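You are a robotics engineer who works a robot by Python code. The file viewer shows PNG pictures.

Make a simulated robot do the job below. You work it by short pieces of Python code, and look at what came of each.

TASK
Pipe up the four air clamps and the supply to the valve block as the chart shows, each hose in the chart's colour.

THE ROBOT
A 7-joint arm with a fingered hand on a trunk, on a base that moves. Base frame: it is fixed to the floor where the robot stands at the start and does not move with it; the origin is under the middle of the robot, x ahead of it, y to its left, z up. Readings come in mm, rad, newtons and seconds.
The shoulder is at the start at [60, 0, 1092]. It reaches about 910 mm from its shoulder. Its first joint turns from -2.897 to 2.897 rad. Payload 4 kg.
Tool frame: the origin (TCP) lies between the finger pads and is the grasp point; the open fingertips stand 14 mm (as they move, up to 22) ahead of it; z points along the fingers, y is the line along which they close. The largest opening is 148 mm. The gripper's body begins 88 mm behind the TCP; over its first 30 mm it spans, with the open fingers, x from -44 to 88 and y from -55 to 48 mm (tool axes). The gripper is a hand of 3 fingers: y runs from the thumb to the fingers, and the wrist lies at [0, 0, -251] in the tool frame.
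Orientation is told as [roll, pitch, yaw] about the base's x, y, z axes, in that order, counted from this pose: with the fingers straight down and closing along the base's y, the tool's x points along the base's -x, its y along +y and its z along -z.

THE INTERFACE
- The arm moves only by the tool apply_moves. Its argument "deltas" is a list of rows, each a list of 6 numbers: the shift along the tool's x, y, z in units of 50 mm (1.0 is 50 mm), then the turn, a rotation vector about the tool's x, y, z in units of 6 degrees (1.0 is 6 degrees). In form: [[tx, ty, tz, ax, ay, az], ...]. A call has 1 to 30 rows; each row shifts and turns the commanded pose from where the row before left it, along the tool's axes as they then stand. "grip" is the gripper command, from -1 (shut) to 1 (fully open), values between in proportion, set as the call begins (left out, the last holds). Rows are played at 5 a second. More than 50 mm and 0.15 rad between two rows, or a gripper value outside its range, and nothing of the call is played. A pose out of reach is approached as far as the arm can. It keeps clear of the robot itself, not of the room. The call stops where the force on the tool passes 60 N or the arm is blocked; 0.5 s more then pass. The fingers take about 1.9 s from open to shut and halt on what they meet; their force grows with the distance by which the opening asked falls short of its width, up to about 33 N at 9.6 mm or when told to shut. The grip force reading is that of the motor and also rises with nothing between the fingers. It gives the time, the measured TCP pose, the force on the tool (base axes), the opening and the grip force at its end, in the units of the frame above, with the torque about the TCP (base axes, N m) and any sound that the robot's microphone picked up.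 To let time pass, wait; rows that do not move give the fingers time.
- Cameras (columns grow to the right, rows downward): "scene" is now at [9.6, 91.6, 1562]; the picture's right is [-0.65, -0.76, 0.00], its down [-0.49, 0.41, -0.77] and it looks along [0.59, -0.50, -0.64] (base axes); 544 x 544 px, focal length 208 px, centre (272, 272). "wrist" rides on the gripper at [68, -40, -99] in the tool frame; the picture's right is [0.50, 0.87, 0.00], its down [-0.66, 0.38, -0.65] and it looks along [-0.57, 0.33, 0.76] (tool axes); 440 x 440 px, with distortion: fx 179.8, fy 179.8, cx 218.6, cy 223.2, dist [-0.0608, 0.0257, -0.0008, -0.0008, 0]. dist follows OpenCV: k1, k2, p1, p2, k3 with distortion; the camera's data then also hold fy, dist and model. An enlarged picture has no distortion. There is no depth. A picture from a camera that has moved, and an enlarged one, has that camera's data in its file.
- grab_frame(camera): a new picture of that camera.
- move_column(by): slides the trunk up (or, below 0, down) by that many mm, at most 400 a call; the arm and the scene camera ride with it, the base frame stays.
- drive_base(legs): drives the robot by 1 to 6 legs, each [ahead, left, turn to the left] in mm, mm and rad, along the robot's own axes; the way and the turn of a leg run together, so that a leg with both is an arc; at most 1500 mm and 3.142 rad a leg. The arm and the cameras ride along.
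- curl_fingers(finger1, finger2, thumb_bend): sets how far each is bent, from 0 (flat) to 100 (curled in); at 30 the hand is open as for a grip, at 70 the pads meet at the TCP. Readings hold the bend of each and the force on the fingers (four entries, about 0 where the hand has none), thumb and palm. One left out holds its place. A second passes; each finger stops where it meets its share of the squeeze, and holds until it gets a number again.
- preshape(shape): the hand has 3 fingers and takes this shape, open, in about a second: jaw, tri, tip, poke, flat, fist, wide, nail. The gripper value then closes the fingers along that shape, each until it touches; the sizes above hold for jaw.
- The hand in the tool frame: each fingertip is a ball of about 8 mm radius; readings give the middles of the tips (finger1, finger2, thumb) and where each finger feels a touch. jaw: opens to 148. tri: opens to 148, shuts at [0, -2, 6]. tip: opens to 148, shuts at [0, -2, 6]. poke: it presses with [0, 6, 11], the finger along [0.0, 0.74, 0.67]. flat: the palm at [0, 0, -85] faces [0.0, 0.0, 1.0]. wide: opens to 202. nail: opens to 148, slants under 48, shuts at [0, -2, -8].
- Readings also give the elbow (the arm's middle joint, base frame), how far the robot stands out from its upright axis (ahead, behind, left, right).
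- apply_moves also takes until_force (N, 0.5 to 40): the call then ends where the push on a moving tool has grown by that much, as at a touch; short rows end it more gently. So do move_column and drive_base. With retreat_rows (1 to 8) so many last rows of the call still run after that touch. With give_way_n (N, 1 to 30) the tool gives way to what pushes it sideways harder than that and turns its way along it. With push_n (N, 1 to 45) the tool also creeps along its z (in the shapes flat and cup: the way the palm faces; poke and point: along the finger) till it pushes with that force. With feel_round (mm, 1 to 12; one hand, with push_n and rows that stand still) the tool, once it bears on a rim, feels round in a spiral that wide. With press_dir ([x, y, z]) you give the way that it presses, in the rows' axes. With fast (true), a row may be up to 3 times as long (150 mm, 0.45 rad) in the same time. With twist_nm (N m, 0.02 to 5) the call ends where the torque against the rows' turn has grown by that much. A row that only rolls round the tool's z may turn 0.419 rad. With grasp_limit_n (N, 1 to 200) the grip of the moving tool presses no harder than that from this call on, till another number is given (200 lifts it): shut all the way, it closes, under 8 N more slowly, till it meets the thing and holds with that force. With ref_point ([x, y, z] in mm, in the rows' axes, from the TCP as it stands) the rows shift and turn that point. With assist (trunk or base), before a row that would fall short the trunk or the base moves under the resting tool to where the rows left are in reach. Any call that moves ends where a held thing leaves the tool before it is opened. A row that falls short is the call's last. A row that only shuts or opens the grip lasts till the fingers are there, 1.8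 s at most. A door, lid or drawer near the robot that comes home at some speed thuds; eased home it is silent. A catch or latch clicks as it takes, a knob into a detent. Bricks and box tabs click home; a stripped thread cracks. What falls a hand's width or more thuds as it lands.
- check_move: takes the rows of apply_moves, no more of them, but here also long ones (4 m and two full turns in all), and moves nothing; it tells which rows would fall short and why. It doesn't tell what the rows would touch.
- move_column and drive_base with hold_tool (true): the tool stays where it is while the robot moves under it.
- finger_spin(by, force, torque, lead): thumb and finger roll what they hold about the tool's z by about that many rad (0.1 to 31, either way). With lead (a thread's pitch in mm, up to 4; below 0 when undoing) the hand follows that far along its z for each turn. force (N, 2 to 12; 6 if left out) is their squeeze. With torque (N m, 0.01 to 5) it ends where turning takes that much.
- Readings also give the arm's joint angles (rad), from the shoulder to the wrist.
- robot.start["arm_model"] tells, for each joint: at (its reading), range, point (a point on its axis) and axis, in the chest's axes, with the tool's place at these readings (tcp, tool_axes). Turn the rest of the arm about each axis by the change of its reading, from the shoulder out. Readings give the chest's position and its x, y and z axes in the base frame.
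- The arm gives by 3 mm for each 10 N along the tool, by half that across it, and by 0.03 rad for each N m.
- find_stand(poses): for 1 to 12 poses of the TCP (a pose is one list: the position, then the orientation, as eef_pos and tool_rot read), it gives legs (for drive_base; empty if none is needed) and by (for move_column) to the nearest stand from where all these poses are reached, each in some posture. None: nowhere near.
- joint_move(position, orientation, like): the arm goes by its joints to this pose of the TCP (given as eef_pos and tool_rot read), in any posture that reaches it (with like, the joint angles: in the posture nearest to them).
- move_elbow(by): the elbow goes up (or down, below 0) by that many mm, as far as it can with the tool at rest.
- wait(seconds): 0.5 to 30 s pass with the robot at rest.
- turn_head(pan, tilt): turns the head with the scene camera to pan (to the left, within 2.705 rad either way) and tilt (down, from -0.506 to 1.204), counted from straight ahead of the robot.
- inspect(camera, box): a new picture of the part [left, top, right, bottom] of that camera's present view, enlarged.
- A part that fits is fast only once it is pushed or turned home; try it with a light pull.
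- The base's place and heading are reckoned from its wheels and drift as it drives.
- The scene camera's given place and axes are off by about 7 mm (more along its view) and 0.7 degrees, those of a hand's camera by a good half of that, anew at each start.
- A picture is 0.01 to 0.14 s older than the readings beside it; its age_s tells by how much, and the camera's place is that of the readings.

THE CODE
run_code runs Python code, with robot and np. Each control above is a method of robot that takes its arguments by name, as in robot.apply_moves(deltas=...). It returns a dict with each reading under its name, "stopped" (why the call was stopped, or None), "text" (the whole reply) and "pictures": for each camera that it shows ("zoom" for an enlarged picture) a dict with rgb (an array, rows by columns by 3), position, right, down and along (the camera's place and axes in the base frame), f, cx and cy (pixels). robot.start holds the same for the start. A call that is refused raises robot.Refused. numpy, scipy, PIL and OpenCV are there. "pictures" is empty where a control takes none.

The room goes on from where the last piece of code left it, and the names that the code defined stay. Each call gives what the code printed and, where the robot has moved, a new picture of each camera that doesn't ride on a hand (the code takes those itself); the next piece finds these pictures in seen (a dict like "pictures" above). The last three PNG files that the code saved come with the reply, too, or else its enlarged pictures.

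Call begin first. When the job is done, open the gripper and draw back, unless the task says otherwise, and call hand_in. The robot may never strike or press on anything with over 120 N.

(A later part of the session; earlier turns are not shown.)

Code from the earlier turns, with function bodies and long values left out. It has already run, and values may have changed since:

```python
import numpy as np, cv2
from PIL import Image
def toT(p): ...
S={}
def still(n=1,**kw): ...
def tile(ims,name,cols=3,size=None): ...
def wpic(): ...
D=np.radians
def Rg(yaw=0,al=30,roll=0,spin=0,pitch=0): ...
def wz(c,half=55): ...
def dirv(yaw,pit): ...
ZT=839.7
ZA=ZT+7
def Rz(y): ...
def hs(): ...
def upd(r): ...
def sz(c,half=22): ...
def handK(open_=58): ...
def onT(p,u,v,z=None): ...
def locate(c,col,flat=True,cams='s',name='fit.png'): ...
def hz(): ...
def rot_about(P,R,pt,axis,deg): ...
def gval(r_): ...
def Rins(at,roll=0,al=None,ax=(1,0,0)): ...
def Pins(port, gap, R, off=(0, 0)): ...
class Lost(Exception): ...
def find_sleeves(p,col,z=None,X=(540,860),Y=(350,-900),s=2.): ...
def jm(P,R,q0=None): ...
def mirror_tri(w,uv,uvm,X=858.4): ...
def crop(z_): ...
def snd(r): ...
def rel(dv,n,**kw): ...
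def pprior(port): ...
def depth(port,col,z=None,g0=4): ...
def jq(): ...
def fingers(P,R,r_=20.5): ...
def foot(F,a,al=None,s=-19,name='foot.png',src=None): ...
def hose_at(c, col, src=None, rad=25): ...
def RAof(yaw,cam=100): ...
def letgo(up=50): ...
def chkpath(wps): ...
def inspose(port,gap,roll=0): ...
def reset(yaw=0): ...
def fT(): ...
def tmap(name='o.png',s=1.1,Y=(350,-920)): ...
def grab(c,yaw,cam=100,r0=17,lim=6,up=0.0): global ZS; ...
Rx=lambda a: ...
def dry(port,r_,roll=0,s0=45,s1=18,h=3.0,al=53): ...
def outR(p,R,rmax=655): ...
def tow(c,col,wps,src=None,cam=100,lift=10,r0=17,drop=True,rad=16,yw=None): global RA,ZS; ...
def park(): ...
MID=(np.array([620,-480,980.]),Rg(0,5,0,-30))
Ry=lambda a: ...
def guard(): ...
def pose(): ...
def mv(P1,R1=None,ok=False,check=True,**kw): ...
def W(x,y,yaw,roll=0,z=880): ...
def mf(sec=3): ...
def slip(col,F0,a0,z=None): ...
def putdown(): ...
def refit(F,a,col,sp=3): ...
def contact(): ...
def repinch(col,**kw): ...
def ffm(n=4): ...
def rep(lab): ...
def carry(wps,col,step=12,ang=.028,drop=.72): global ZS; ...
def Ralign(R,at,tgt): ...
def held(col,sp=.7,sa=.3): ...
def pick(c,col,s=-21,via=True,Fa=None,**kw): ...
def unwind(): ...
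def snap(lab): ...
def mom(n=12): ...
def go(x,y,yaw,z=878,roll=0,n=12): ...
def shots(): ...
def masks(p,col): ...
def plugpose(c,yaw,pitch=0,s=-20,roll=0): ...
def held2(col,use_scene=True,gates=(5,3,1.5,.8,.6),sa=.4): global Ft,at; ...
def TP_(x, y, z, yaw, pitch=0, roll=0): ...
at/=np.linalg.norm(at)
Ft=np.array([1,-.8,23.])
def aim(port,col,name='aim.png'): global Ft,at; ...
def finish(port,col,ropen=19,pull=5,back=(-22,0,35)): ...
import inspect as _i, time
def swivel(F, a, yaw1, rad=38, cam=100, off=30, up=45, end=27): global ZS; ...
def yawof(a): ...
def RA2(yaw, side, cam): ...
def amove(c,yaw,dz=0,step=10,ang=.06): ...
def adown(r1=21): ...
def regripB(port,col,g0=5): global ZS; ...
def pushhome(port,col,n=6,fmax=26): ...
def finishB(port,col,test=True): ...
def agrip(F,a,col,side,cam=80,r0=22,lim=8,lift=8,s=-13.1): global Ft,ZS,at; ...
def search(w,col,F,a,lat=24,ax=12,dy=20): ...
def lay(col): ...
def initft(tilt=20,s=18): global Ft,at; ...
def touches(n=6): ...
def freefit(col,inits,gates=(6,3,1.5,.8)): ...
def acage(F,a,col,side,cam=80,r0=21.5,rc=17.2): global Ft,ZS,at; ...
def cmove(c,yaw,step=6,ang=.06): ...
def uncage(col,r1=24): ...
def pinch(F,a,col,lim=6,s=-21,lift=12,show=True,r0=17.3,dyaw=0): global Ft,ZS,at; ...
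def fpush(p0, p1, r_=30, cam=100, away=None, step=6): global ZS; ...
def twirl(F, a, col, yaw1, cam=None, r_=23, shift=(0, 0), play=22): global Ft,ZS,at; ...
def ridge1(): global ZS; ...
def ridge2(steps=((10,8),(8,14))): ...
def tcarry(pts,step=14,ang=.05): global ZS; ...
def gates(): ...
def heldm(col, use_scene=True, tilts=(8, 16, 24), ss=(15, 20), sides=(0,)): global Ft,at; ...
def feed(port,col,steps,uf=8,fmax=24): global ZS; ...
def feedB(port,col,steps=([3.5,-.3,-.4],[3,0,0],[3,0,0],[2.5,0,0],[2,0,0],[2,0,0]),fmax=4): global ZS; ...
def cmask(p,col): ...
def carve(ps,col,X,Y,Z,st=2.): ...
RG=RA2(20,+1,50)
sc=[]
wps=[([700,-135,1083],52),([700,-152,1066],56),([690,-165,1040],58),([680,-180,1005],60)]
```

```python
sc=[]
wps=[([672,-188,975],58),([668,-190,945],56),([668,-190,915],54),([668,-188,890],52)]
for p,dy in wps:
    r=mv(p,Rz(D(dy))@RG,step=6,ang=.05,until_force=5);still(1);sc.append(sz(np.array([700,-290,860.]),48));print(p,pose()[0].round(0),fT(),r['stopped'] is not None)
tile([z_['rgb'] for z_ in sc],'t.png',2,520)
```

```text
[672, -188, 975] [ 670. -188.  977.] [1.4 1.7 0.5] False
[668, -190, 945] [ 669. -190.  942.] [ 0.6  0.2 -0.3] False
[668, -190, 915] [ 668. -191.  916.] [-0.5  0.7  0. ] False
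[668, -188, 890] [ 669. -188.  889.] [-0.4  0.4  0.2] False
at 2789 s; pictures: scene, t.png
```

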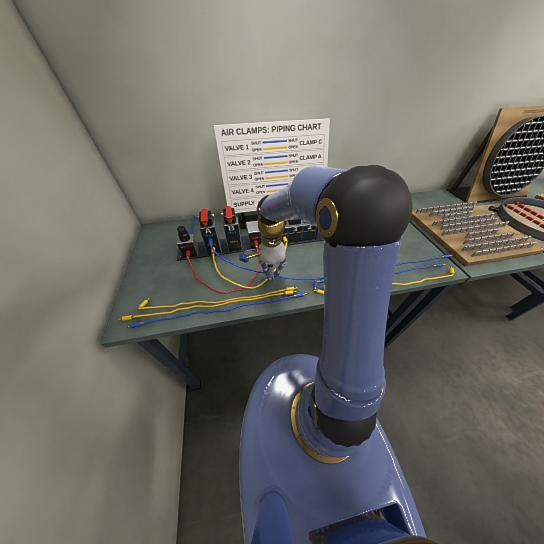

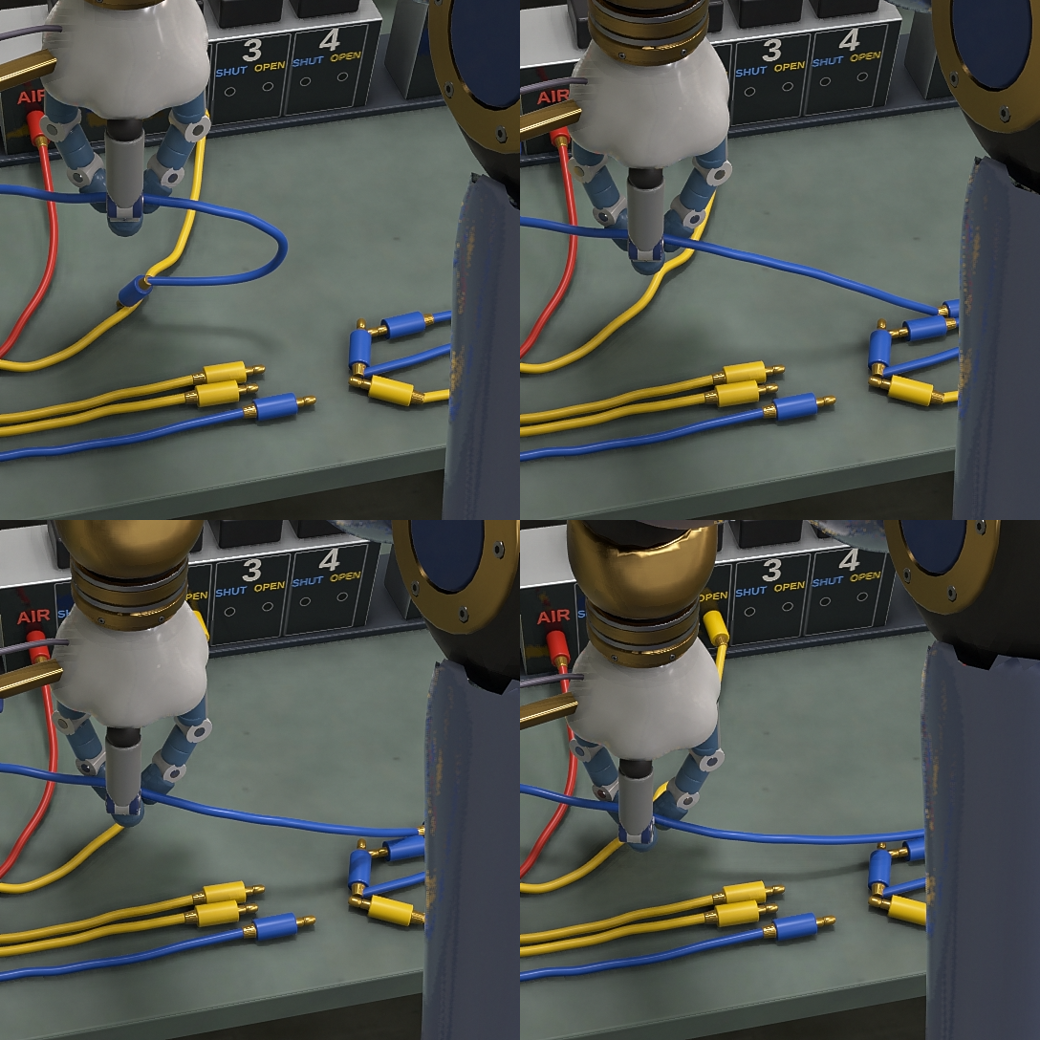

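```python
for p,dy in [([688,-200,884],66),([708,-212,878],82)]:
    r=mv(p,Rz(D(dy))@RG,step=6,ang=.05,until_force=5);print(p,pose()[0].round(0),fT(),r['stopped'] is not None)
Image.fromarray(wpic()['rgb']).resize((500,500)).save('w.png')
still(1,grip=gval(16));still(1,grip=gval(24));still(1);rel([0,0,60],5,until_force=4);park();zs=tmap(Y=(100,-700),s=1.6)
```

```text
[688, -200, 884] [ 688. -200.  884.] [ 0.   0.7 -0.9] False
[708, -212, 878] [ 707. -212.  878.] [1.4 0.1 0.9] False
at 2801 s; pictures: scene, w.png, o.png
```

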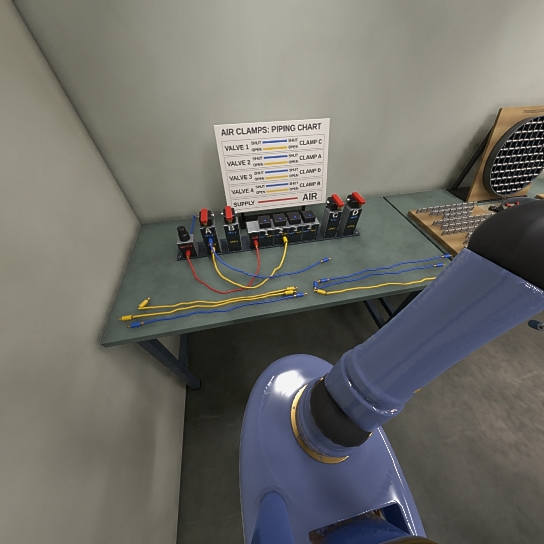

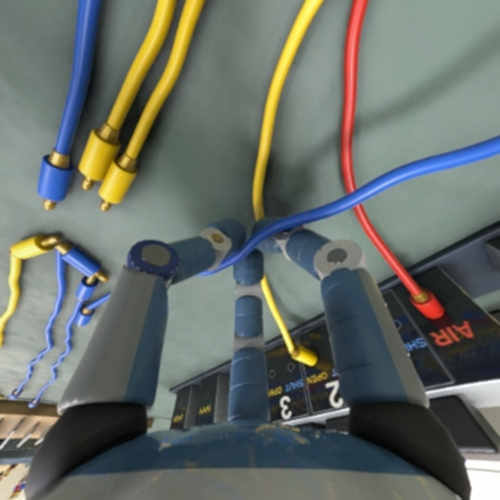

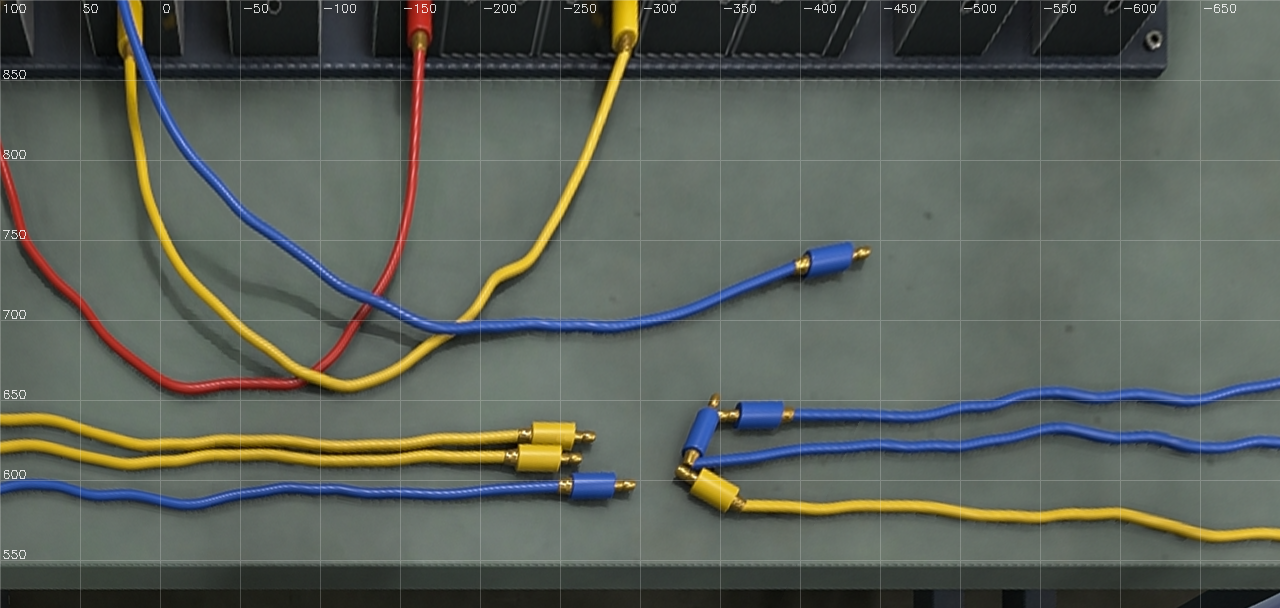

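```python
F,a=locate((740,-430),'b',name=None);F=F+[1.2,0,0]
print(hose_at((F-55*a)[:2],'b',src=zs,rad=10))
F,a=pick(None,'b',Fa=(F,a),lim=6,dyaw=-7,lift=14);Image.open('t.png').save('t0.png');print(toT(S['elbow']).round(0))
```

```text
plug [ 736.5 -427.5  846.7] yaw -77.8 pitch 0.0 [112] 0.153
(array([ 724.651, -373.628]), np.float64(114.29106709032261))
refit [-0.5  0.6 -0. ] [ 0.178 -0.984  0.001] [172] 0.17
down [ 0.8  0.1 -0.4] eased 0 [ 0.8  0.1 -0.4] [0.0, 0.2, 0.1, 0.1, 0.9, 0.1]
closed [0.0, 2.0, 0.0, 0.1, 2.0, 0.0] [[-9.7, 0.6, 19.9], [-21.8, -12.1, 2.6], [-18.9, 13.3, 2.2]] [-0.3  0.9 -1. ]
held [0.0, 5.0, 0.0, 0.0, 5.0, 0.0] [72.0, 67.0, 66.0] [None, [-11.2, 3.5, 4.8], [-3.1, -9.5, 7.6]]
[ 1.6  3.4 24. ] [0.518 0.303 0.8  ] [-0.763, 0.929, -1.019, 1.789, -0.279, 0.689, 2.801]
[ 474.  -58. 1186.]
at 2818 s; pictures: scene, t.png, t0.png
```

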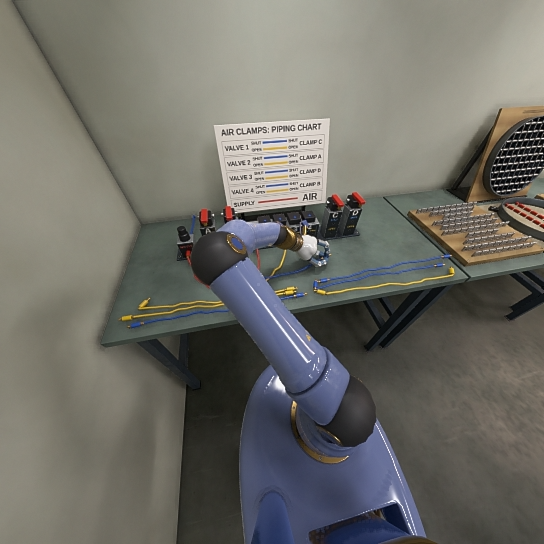

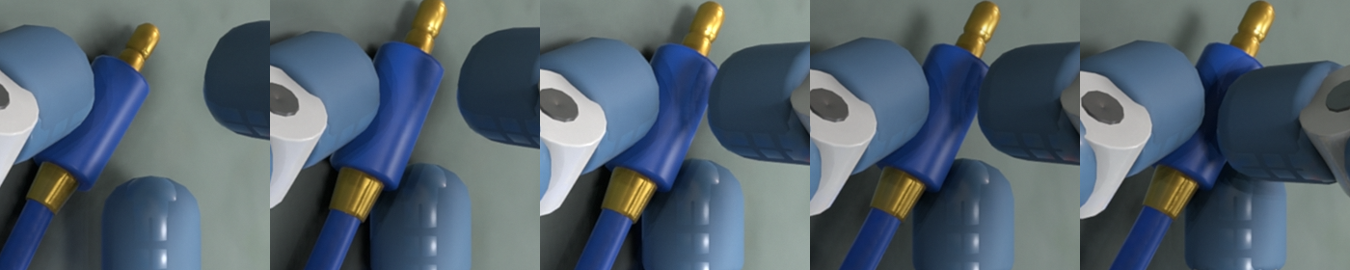

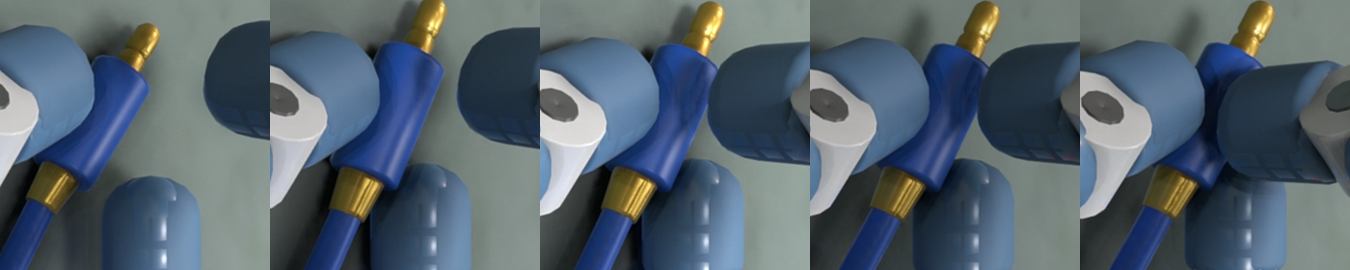

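```python
ims=held2('b',use_scene=False,gates=(5,3,1.5,.8,.6),sa=.3);P,R=pose();c=P+R@(Ft-20*at);y0=yawof(R@at);print(c.round(1),y0)
wps=[plugpose((748,-398,859),y0+6),plugpose((764,-385,859),y0+13),plugpose((780,-368,858),y0+21)]
carry(wps,'b',step=8,drop=.6)
putdown();ZS=[hz()];still(5);ZS.append(hz());rel([-15,10,45],4);tile([z_['rgb'] for z_ in ZS],'t0.png',2,330)
unwind();park();zs=tmap(Y=(100,-700),s=1.6)
```

```text
contacts s [-25.2 -21.7] Ft [ 7.6  3.5 23.2] axis [0.992 0.075 0.101] tilt to z 43.0 [46] 0.181
[ 734.1 -410.1  864.5] -82.37766650990578
[ 748. -397.  869.] 5.45 0.1 [72.0, 67.0, 66.0] [-0.724, 0.855, -0.977, 1.789, -0.223, 0.641, 2.634]
[ 764. -381.  868.] 5.5 0.0 [72.0, 67.0, 66.0] [-0.747, 0.841, -0.967, 1.806, -0.253, 0.562, 2.59]
[ 780. -366.  869.] 5.35 0.0 [72.0, 67.0, 66.0] [-0.773, 0.822, -0.962, 1.841, -0.291, 0.463, 2.539]
STOP stopped in row 6: the force on the tool changed by as much as was asked; the commanded pose now lies on the row's line, as far along as the tool got
jm [0.54 0.03 0.06 1.79 0.08 1.17 0.54] [0.094, 0.03, -0.398, 1.787, 0.099, 1.176, 0.527] None
at 2839 s; pictures: scene, t.png, t0.png, o.png
```

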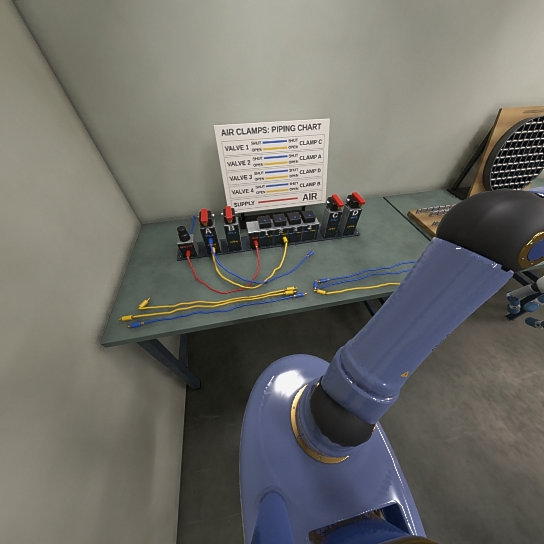

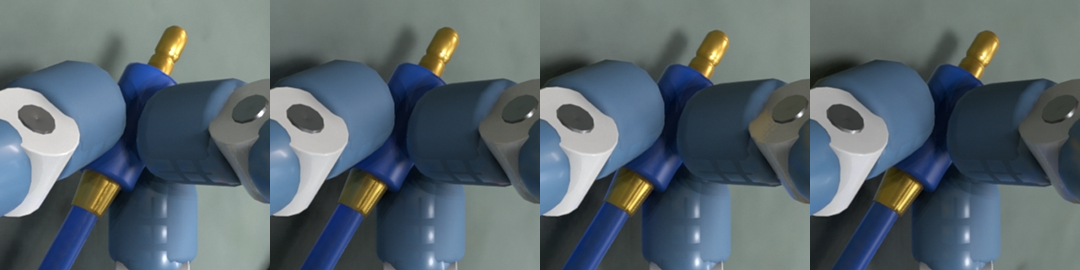

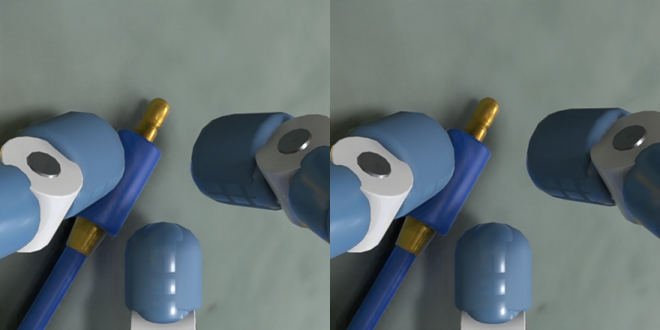

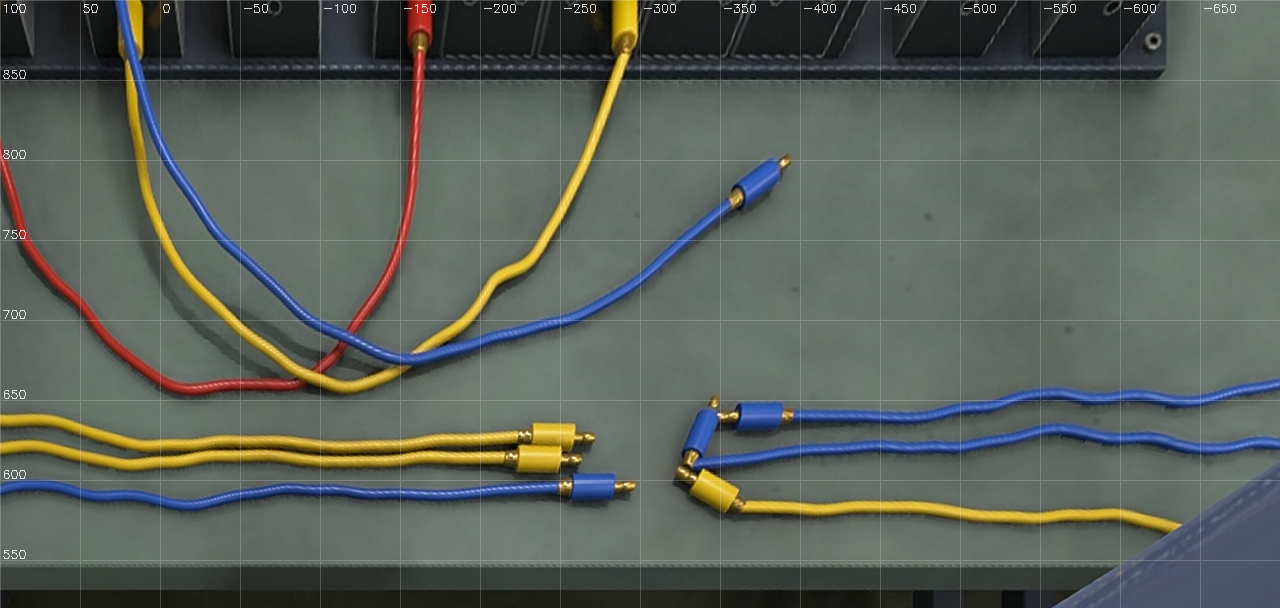

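```python
src=_i.getsource(fpush).replace("q[2]=ZT+16.2","q[2]=ZT+17.2").replace("until_force=4);ZS.append(hz())","until_force=5);ZS.append(hz())");exec(src,globals());FPUSH_SRC=src
mv(*MID);fpush((761,-320),(706,-350),r_=8.6,away=(55,30))
park();zs=tmap(Y=(100,-700),s=1.6)
```

```text
down [-2.6 -2.3  0.1] None [-0.2 -0.3  0.9]
at 2862 s; pictures: scene, t.png, o.png
```

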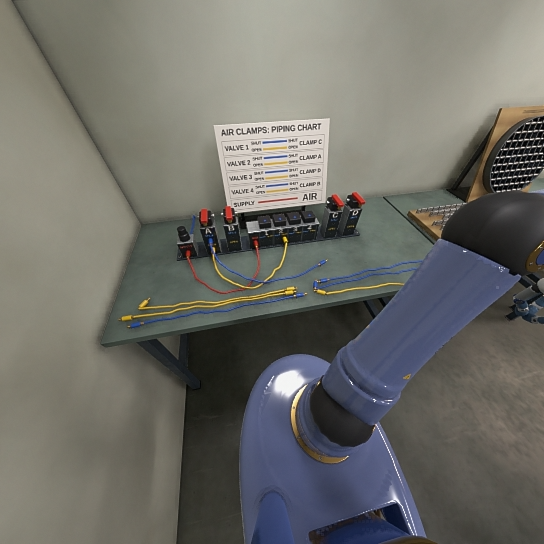

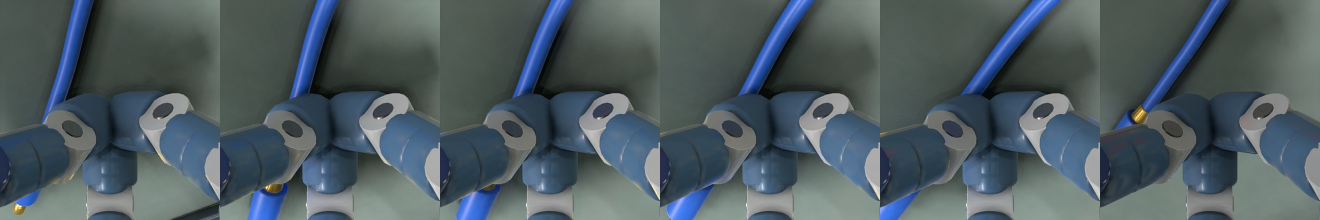

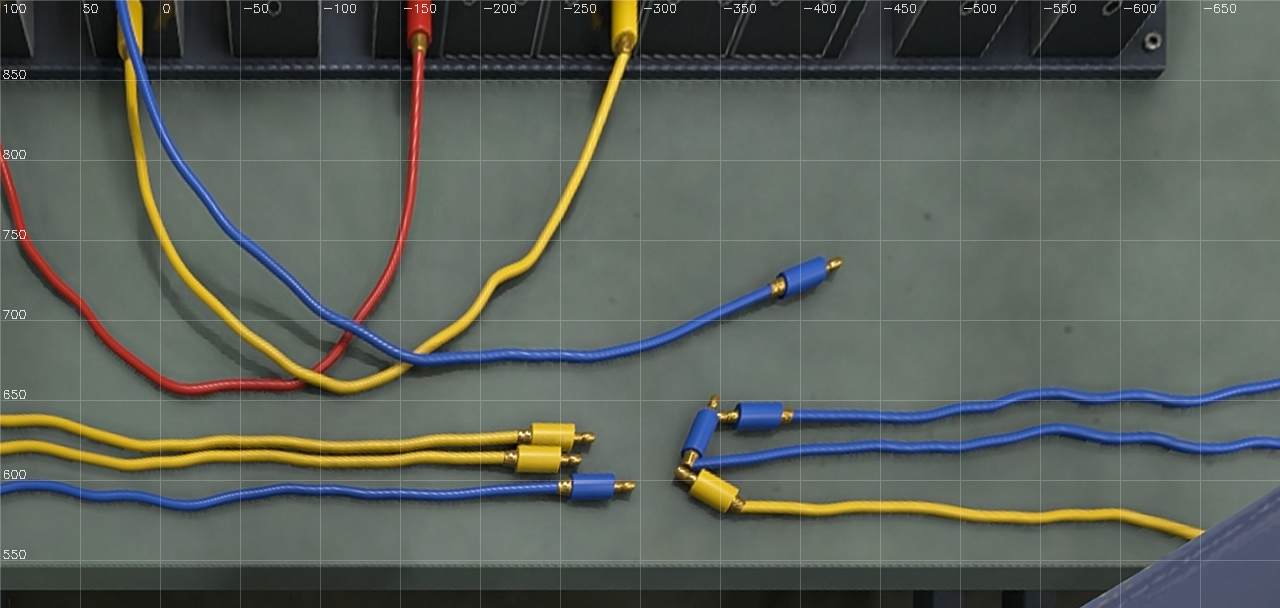

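```python
z1=sz(np.array([800,5,900.]),16);z2=sz(np.array([810,-270,875.]),16)
mv(*MID);still(1,grip=gval(45));mv([760,-110,985],Rg(50,45,0,-30));still(1);w=wz(np.array([815,10,915.]),60)
tile([z1['rgb'],z2['rgb'],w['rgb']],'t.png',3,450)
```

```text
at 2869 s; pictures: scene, t.png
```

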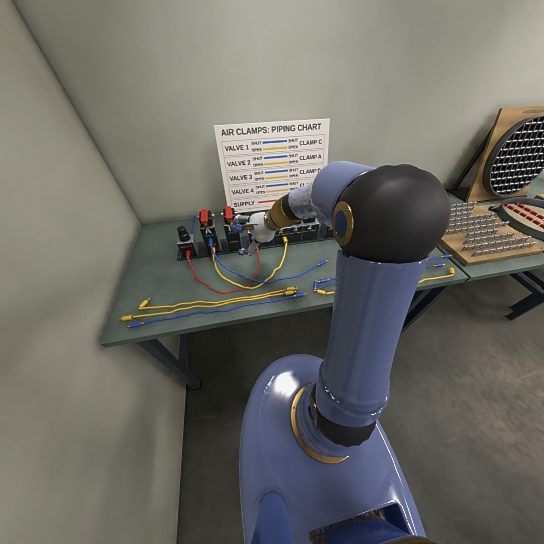

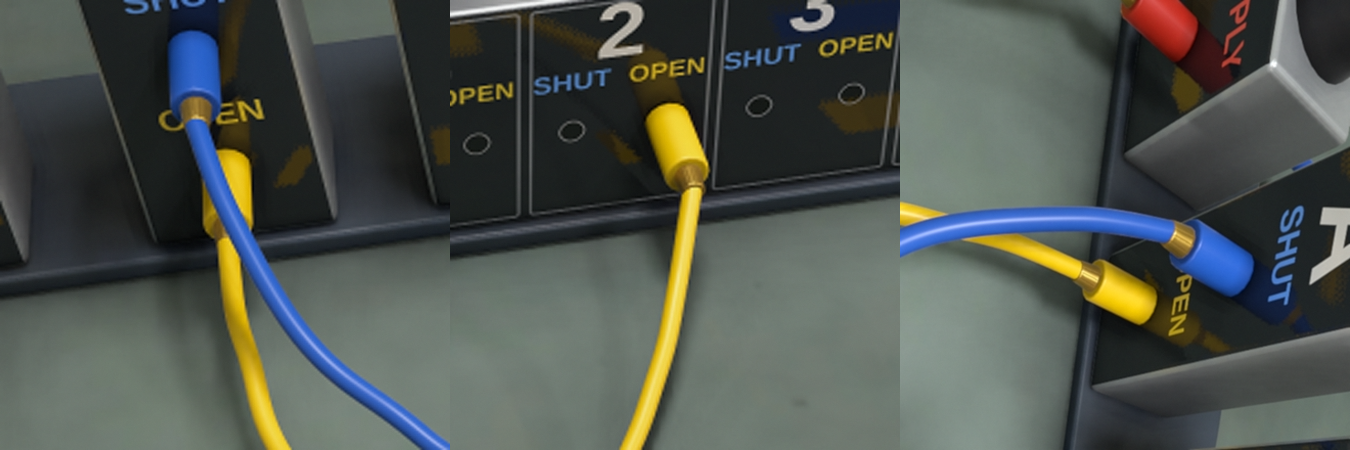

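```python
upd(robot.wait(seconds=25))
mv([700,-250,985],Rg(15,20,0,-30));fpush((722,-338),(685,-346),r_=8.6,away=(37,8))
park();zs=tmap(Y=(100,-700),s=1.6)
```

```text
down [-4.4  0.   0.9] None [ 0.3 -0.6  0.9]
at 2915 s; pictures: scene, t.png, o.png
```

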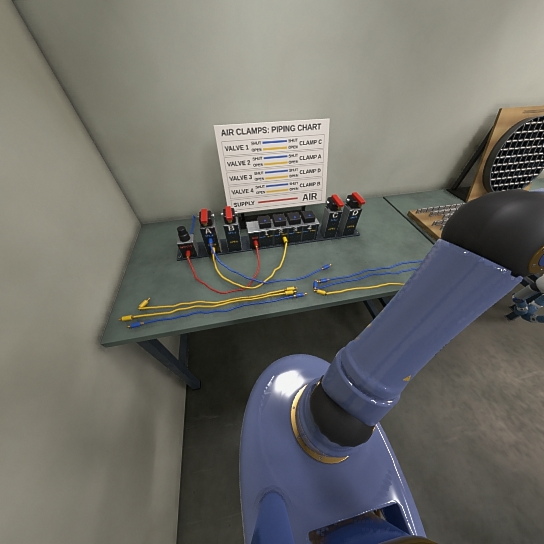

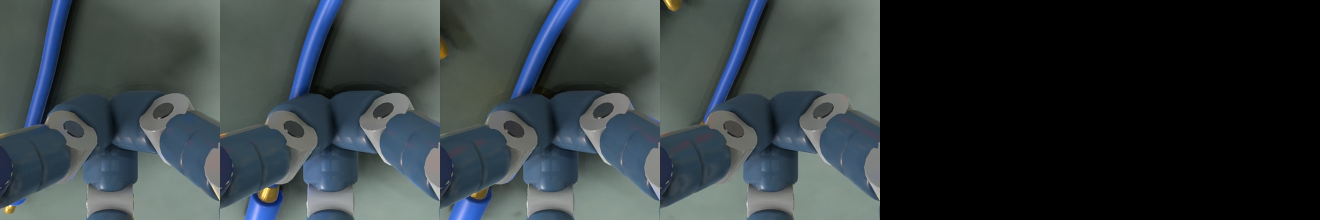

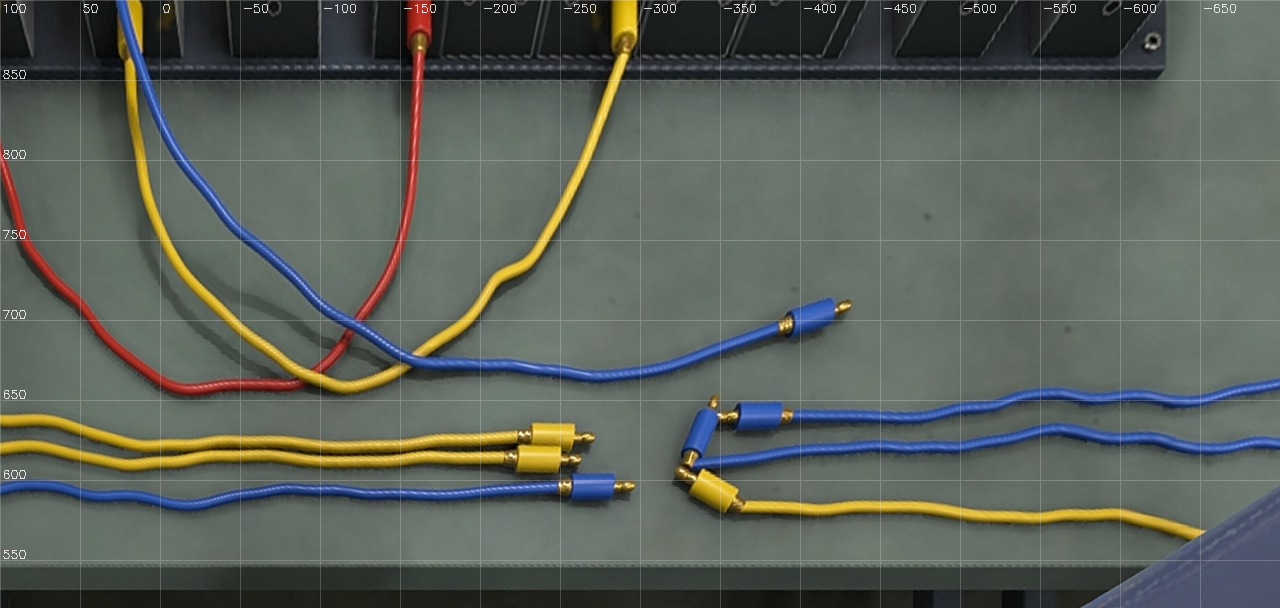

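```python
print(hose_at(np.array([648.,-495]),'b',src=zs,rad=8),hose_at(np.array([621.,-495]),'b',src=zs,rad=8))
mv(*MID);fpush((657,-312),(735,-290),r_=24)
fpush((634.5,-497),(676,-497),r_=24)
park();zs=tmap(Y=(-100,-950),s=1.6)
```

```text
(array([ 644.163, -495.148]), np.float64(102.32691237940901)) (array([ 621.091, -494.76 ]), np.float64(90.14892092386634))
down [-0.3  0.9  0.1] [[19.1, 11.8, 14.8], None, [-1.3, -25.5, 15.1]] [-0.6  0.1  0.2]
down [-0.6 -1.6 -0.1] [None, None, [1.9, -25.7, 14.8]] [0.1 0.1 1.5]
at 2949 s; pictures: scene, t.png, o.png
```

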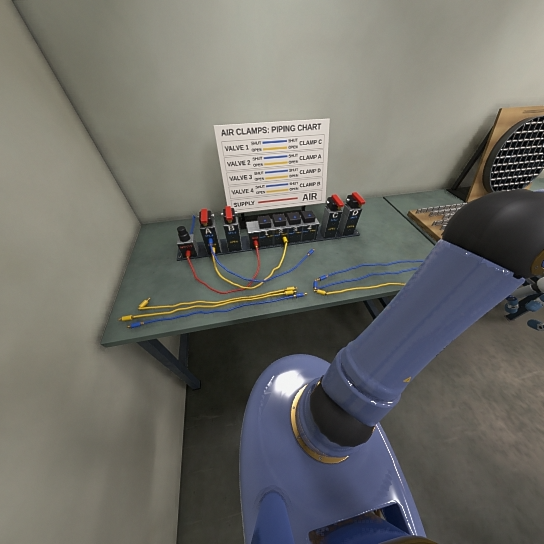

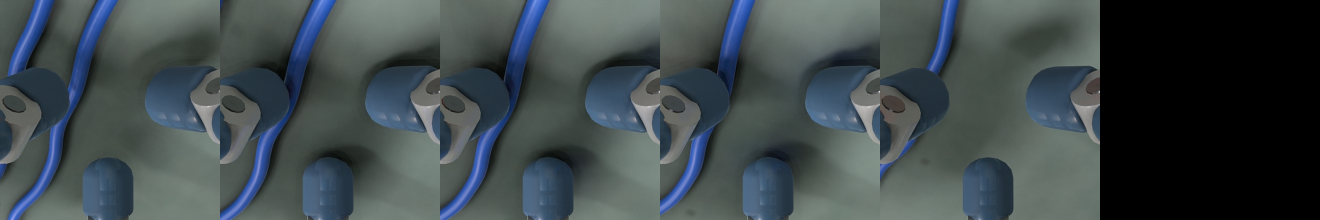

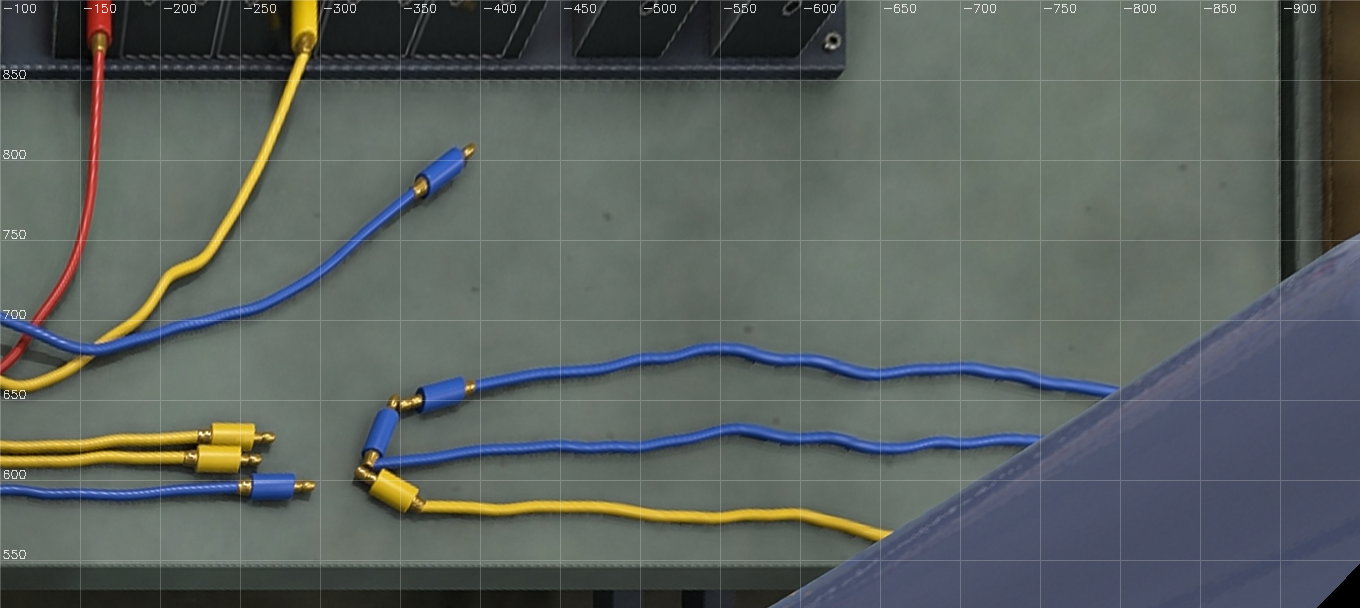

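```python
F,a=locate((650,-362),'b',name=None);F=F+[1.2,0,0]
mv(*MID);agrip(F,a,'b',+1,cam=130,r0=21.5);y0=yawof(a)
amove((672,-384),y0-5,dz=2);amove((700,-390),y0-13);amove((708,-390),y0-15);print(mom(16))
Fr,ar=lay('b')
```

```text
plug [ 646.9 -360.2  846.7] yaw 103.6 pitch 0.0 [104] 0.144
refit [ 0.1 -1.3 -0. ] [-0.22   0.976  0.   ] [174] 0.194
down [1.1 1.  0.7] [[17.5, 7.9, 15.2], None, None] [-0.  -0.8  0.5]
bend [67.0, 66.0, 65.0] ff [1.5, 2.5, 0.0, 0.1, 4.2, 0.0] gf 3.4 tips [[12.5, 8.0, 5.1], [-13.0, 7.6, 4.8], [0.1, -18.7, 5.6]] touch [[12.0, 1.0, 5.8], [-9.4, 2.8, 6.3], [0.9, -12.5, 7.6]]
[0.8 1.  0.6]
bend [67.0, 66.0, 64.0] ff [2.9, 4.2, 0.1, 0.0, 6.5, 0.0] gf 5.9 tips [[11.8, 6.6, 5.0], [-13.0, 7.6, 4.8], [-0.2, -16.5, 5.4]] touch [[11.6, 0.9, 6.8], [-9.5, 2.0, 6.3], [-0.1, -12.1, 5.9]]
(672, -384) 98.61075666438482 5 [0.2, 0.0, -0.2] [2.7, 4.6, 0.1, 0.1, 6.8, 0.1]
(700, -390) 90.61075666438482 13 [-0.0, -0.1, 0.0] [2.7, 4.5, 0.1, 0.0, 6.8, 0.1]
(708, -390) 88.61075666438482 0 [-0.3, -0.1, -0.7] [2.3, 5.0, 0.0, 0.0, 6.6, 0.0]
{'Mz': -3, 'Mp': -3, 'F': [-0.2, 0.2, -0.2], 'ff': 5.8}
search [ 707.2 -375.2  846.6] 90.9 [232] 0.215
at 2983 s; pictures: scene, t.png, fit.png
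```

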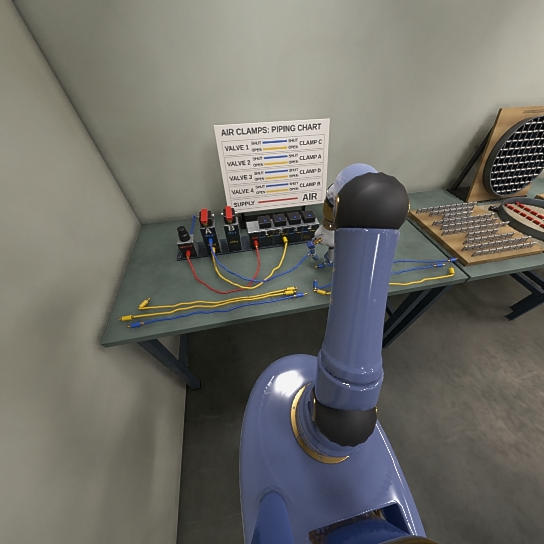

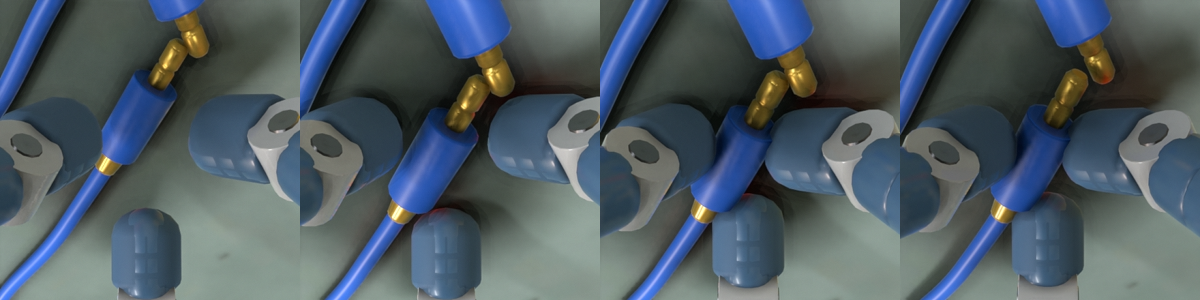

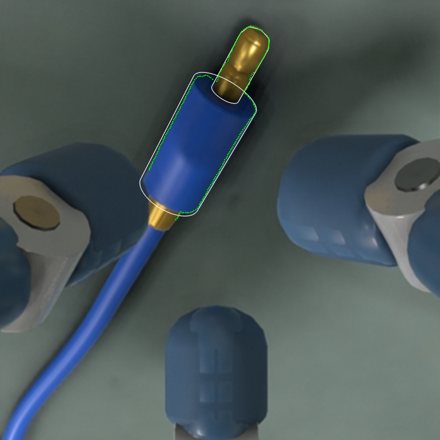

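```python
cr=Fr-13*ar
rel([0,0,25],3);mv([785,-372,ZT+60],RA2(-50,1,100));still(1,grip=gval(32));still(1);w=hz()
Fk,ak,im=search(w,'b',np.array([798,-384,ZA]),dirv(D(-50),0),lat=8,ax=9,dy=10)
rel([-15,0,30],3)
F,a=pick(None,'b',via=False,Fa=(Fk,ak),lift=9,lim=5);Image.open('t.png').save('t0.png')
P,R=pose();y0=yawof(R@at);c=P+R@(Ft-20*at);print(c.round(1),y0)
wps=[plugpose((c[0]+(cr[0]-c[0])*k,c[1]+(cr[1]-c[1])*k,z),y0+(-75-y0)*k) for k,z in((.25,860),(.5,864),(.75,867),(1,866))]
carry(wps,'b',step=8,drop=.55)
P,R=pose();print((P+R@(Ft-20*at)-cr).round(1))
```

```text
search [ 796.4 -383.9  846.6] -53.5 [175] 0.196
refit [ 1.1  0.2 -0. ] [ 0.587 -0.809  0.001] [149] 0.174
down [-0.  -0.2  0.2] eased 0 [-0.  -0.2  0.2] [0.0, 0.4, 0.0, 0.0, 0.4, 0.1]
closed [0.0, 1.9, 0.1, 0.0, 1.8, 0.1] [[-9.0, -0.0, 20.1], [-20.8, -13.1, 3.2], [-20.9, 13.5, 4.1]] [ 0.3 -0.4 -1.1]
held [0.0, 3.9, 0.0, 0.0, 3.9, 0.0] [71.0, 67.0, 66.0] [None, [-10.3, 2.8, 4.8], [-2.7, -9.2, 6.7]]
[ 1.4  2.5 23.6] [0.514 0.301 0.803] [-0.925, 0.946, -1.161, 2.012, 0.164, 0.112, 2.068]
[ 784.7 -367.   857.4] -54.01705486835841
[ 768. -371.  872.] 4.1 0.0 [71.0, 67.0, 66.0] [-0.967, 0.991, -1.215, 2.005, 0.188, 0.223, 2.108]
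[ 745. -377.  876.] 4.15 0.0 [71.0, 67.0, 66.0] [-1.007, 1.011, -1.262, 2.032, 0.211, 0.29, 2.145]
[ 728. -383.  877.] 4.25 0.0 [71.0, 67.0, 66.0] [-1.025, 1.042, -1.295, 2.03, 0.232, 0.37, 2.187]
[ 710. -387.  880.] 4.2 0.1 [71.0, 67.0, 66.0] [-1.04, 1.077, -1.325, 2.028, 0.248, 0.457, 2.231]
[ 1.5  0.  21.2]
at 3014 s; pictures: scene, t0.png, t.png
```

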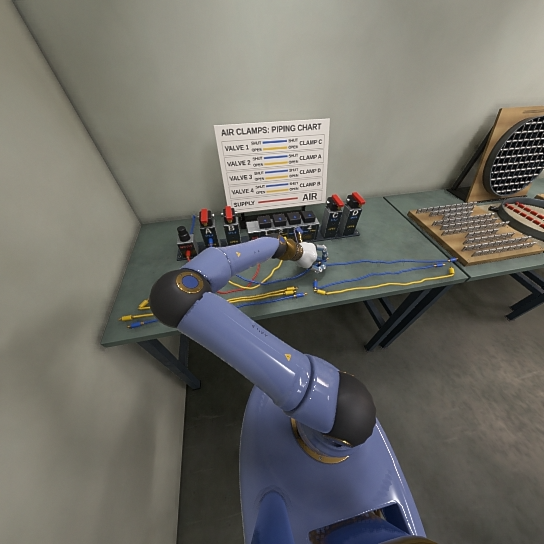

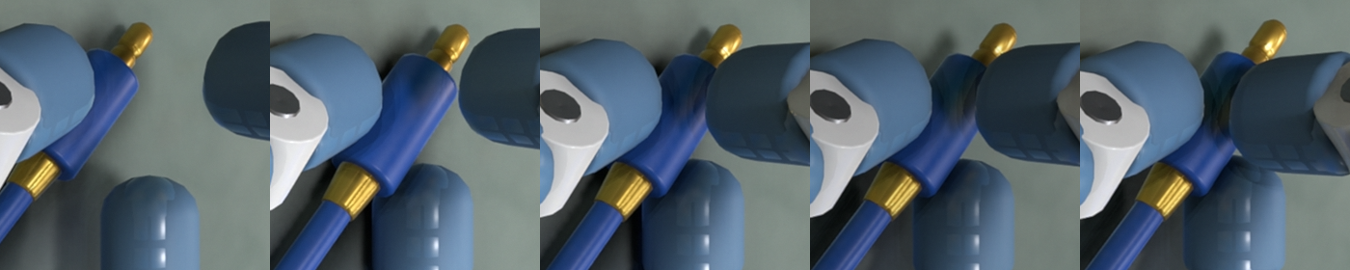

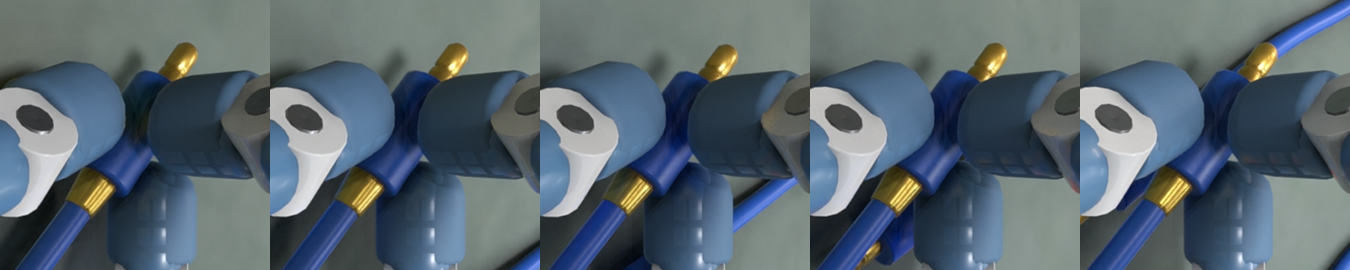

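```python
try:
    ridge1()
    if min(S['finger forces'][0],S['finger forces'][1],S['finger forces'][4])>.7: ridge2(((10,8),(8,10)))
finally: tile([z_['rgb'][90:410,40:360] for z_ in ZS],'t.png',4,330)
```

```text
rest at 13.4 True [0.1, 4.7, 0.0, 0.1, 4.7, 0.0] [-0.  -0.4  0.5]
bend [64.0, 65.0, 64.0] ff [0.0, 0.0, 0.0, 0.0, 0.1, 0.1] gf 0.1 tips [[16.8, 9.0, 6.6], [-15.5, 8.3, 5.0], [-0.4, -17.6, 5.0]] touch None
down -8.9 False [26.5  5.4  4.3] [0.3, 1.1, 0.1, 0.0, 0.1, 0.0] [-1.1  0.4  1.5]
bend [66.0, 67.0, 66.0] ff [2.6, 2.2, 0.1, 0.0, 2.6, 0.0] gf 4.0 tips [[14.3, 8.1, 4.9], [-12.4, 8.1, 5.1], [-0.5, -12.6, 4.7]] touch [[9.4, 4.5, 8.3], [-11.2, 2.7, 7.8], [-1.5, -8.4, 6.3]]
bend [66.0, 66.0, 66.0] ff [1.5, 1.4, 0.0, 0.0, 2.4, 0.0] gf 3.3 tips [[14.3, 8.1, 4.9], [-13.2, 7.2, 5.3], [-0.5, -12.6, 4.7]] touch [[8.8, 3.6, 9.1], [-7.8, 2.6, 3.0], [-0.1, -6.5, 4.5]]
[3.4, 3.9, 0.1, 0.1, 4.9, 0.0] [66.0, 67.0, 66.0]
[4.2, 4.7, 0.0, 0.0, 6.3, 0.0] [67.0, 68.0, 67.0]
bend [67.0, 68.0, 67.0] ff [4.2, 4.7, 0.0, 0.0, 6.3, 0.0] gf 6.7 tips [[13.5, 7.1, 5.0], [-12.6, 7.0, 5.1], [-0.2, -13.8, 5.2]] touch [[9.5, 4.1, 8.4], [-7.2, 3.5, 2.2], [0.0, -7.3, 4.3]]
at 3025 s; pictures: scene, t.png
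```

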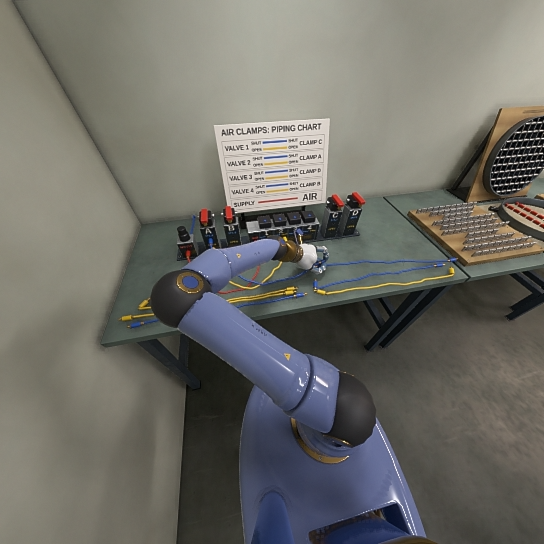

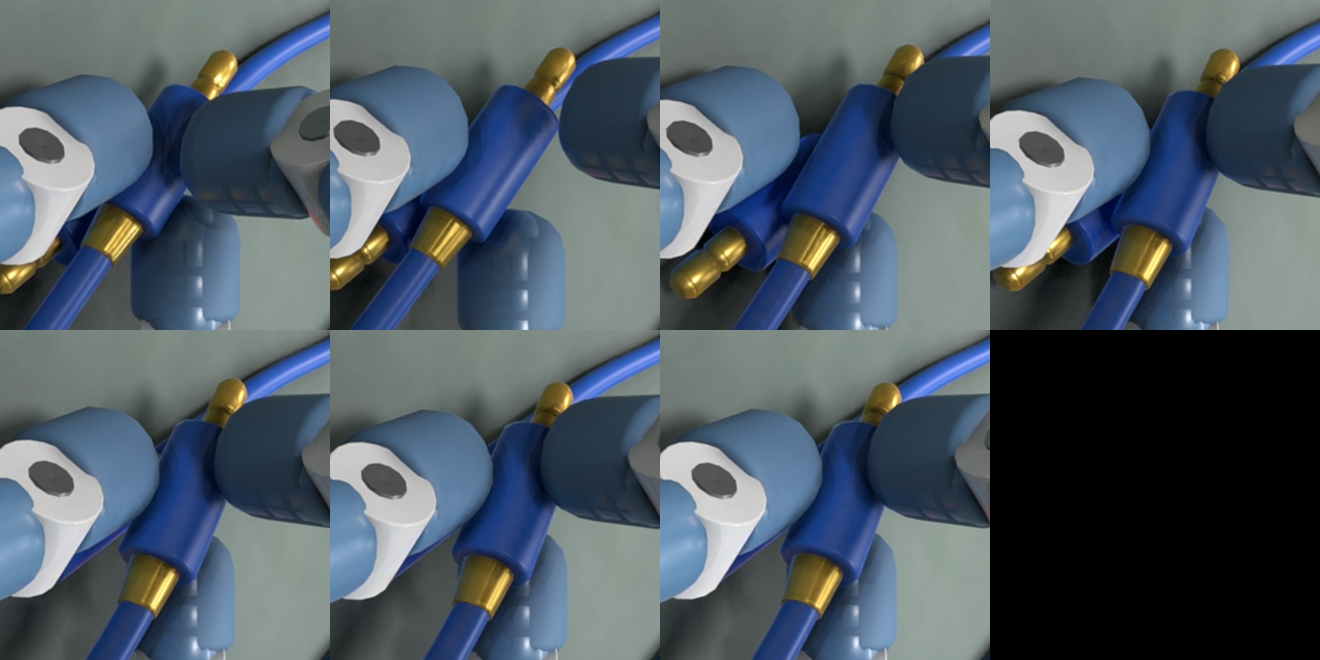

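```python
still(1,grip=gval(8),grasp_limit_n=14);still(2);hs()
rel([12,4,18],4);mv(pose()[0]+[22,18,0],step=10)
im1=heldm('b',use_scene=False,tilts=(20,28),ss=(15,));Image.fromarray(im1[0][100:800,100:800]).resize((450,450)).save('fit.png')
tcarry([(760,-350,892,-48,0),(772,-312,896,-30,0),(790,-275,897,-13,0,8),(812,-249,893,0,0,15)]);hs()
```

```text
bend [67.0, 68.0, 67.0] ff [5.8, 6.7, 0.0, 0.0, 8.6, 0.1] gf 10.1 tips [[13.5, 7.1, 5.0], [-10.5, 7.7, 4.8], [-0.4, -11.5, 4.5]] touch [[8.7, 3.5, 7.9], [-6.5, 2.5, 3.2], [-0.1, -6.6, 3.4]]
contacts s [ -8.1 -18.2 -15.3] Ft [ 6.8  2.  17. ] axis [ 0.968  0.111 -0.226] tilt 24.6 [80] 0.13
every row is in reach
(760, -350, 892, -48, 0) [6.  6.8 9.3] gates [24.0, 20.3, 23.2] elbow [ 389.   54. 1112.] 0.082
(772, -312, 896, -30, 0) [6.6 6.5 9.5] gates [24.3, 20.3, 22.5] elbow [ 374.   39. 1156.] -0.29
(790, -275, 897, -13, 0, 8) [6.6 5.9 8.7] gates [24.3, 20.3, 22.5] elbow [ 399.  -13. 1211.] -0.707
(812, -249, 893, 0, 0, 15) [6.6 6.2 8.6] gates [24.3, 20.3, 22.5] elbow [ 431.  -62. 1225.] -0.944
bend [67.0, 68.0, 67.0] ff [6.6, 6.2, 0.0, 0.0, 8.6, 0.0] gf 9.5 tips [[13.8, 5.9, 4.7], [-10.5, 6.1, 5.2], [-0.4, -11.5, 4.5]] touch [[7.7, 3.8, 6.6], [-6.9, 3.7, 2.5], [0.2, -6.3, 3.9]]
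at 3036 s; pictures: scene, fit.png, t.png
```

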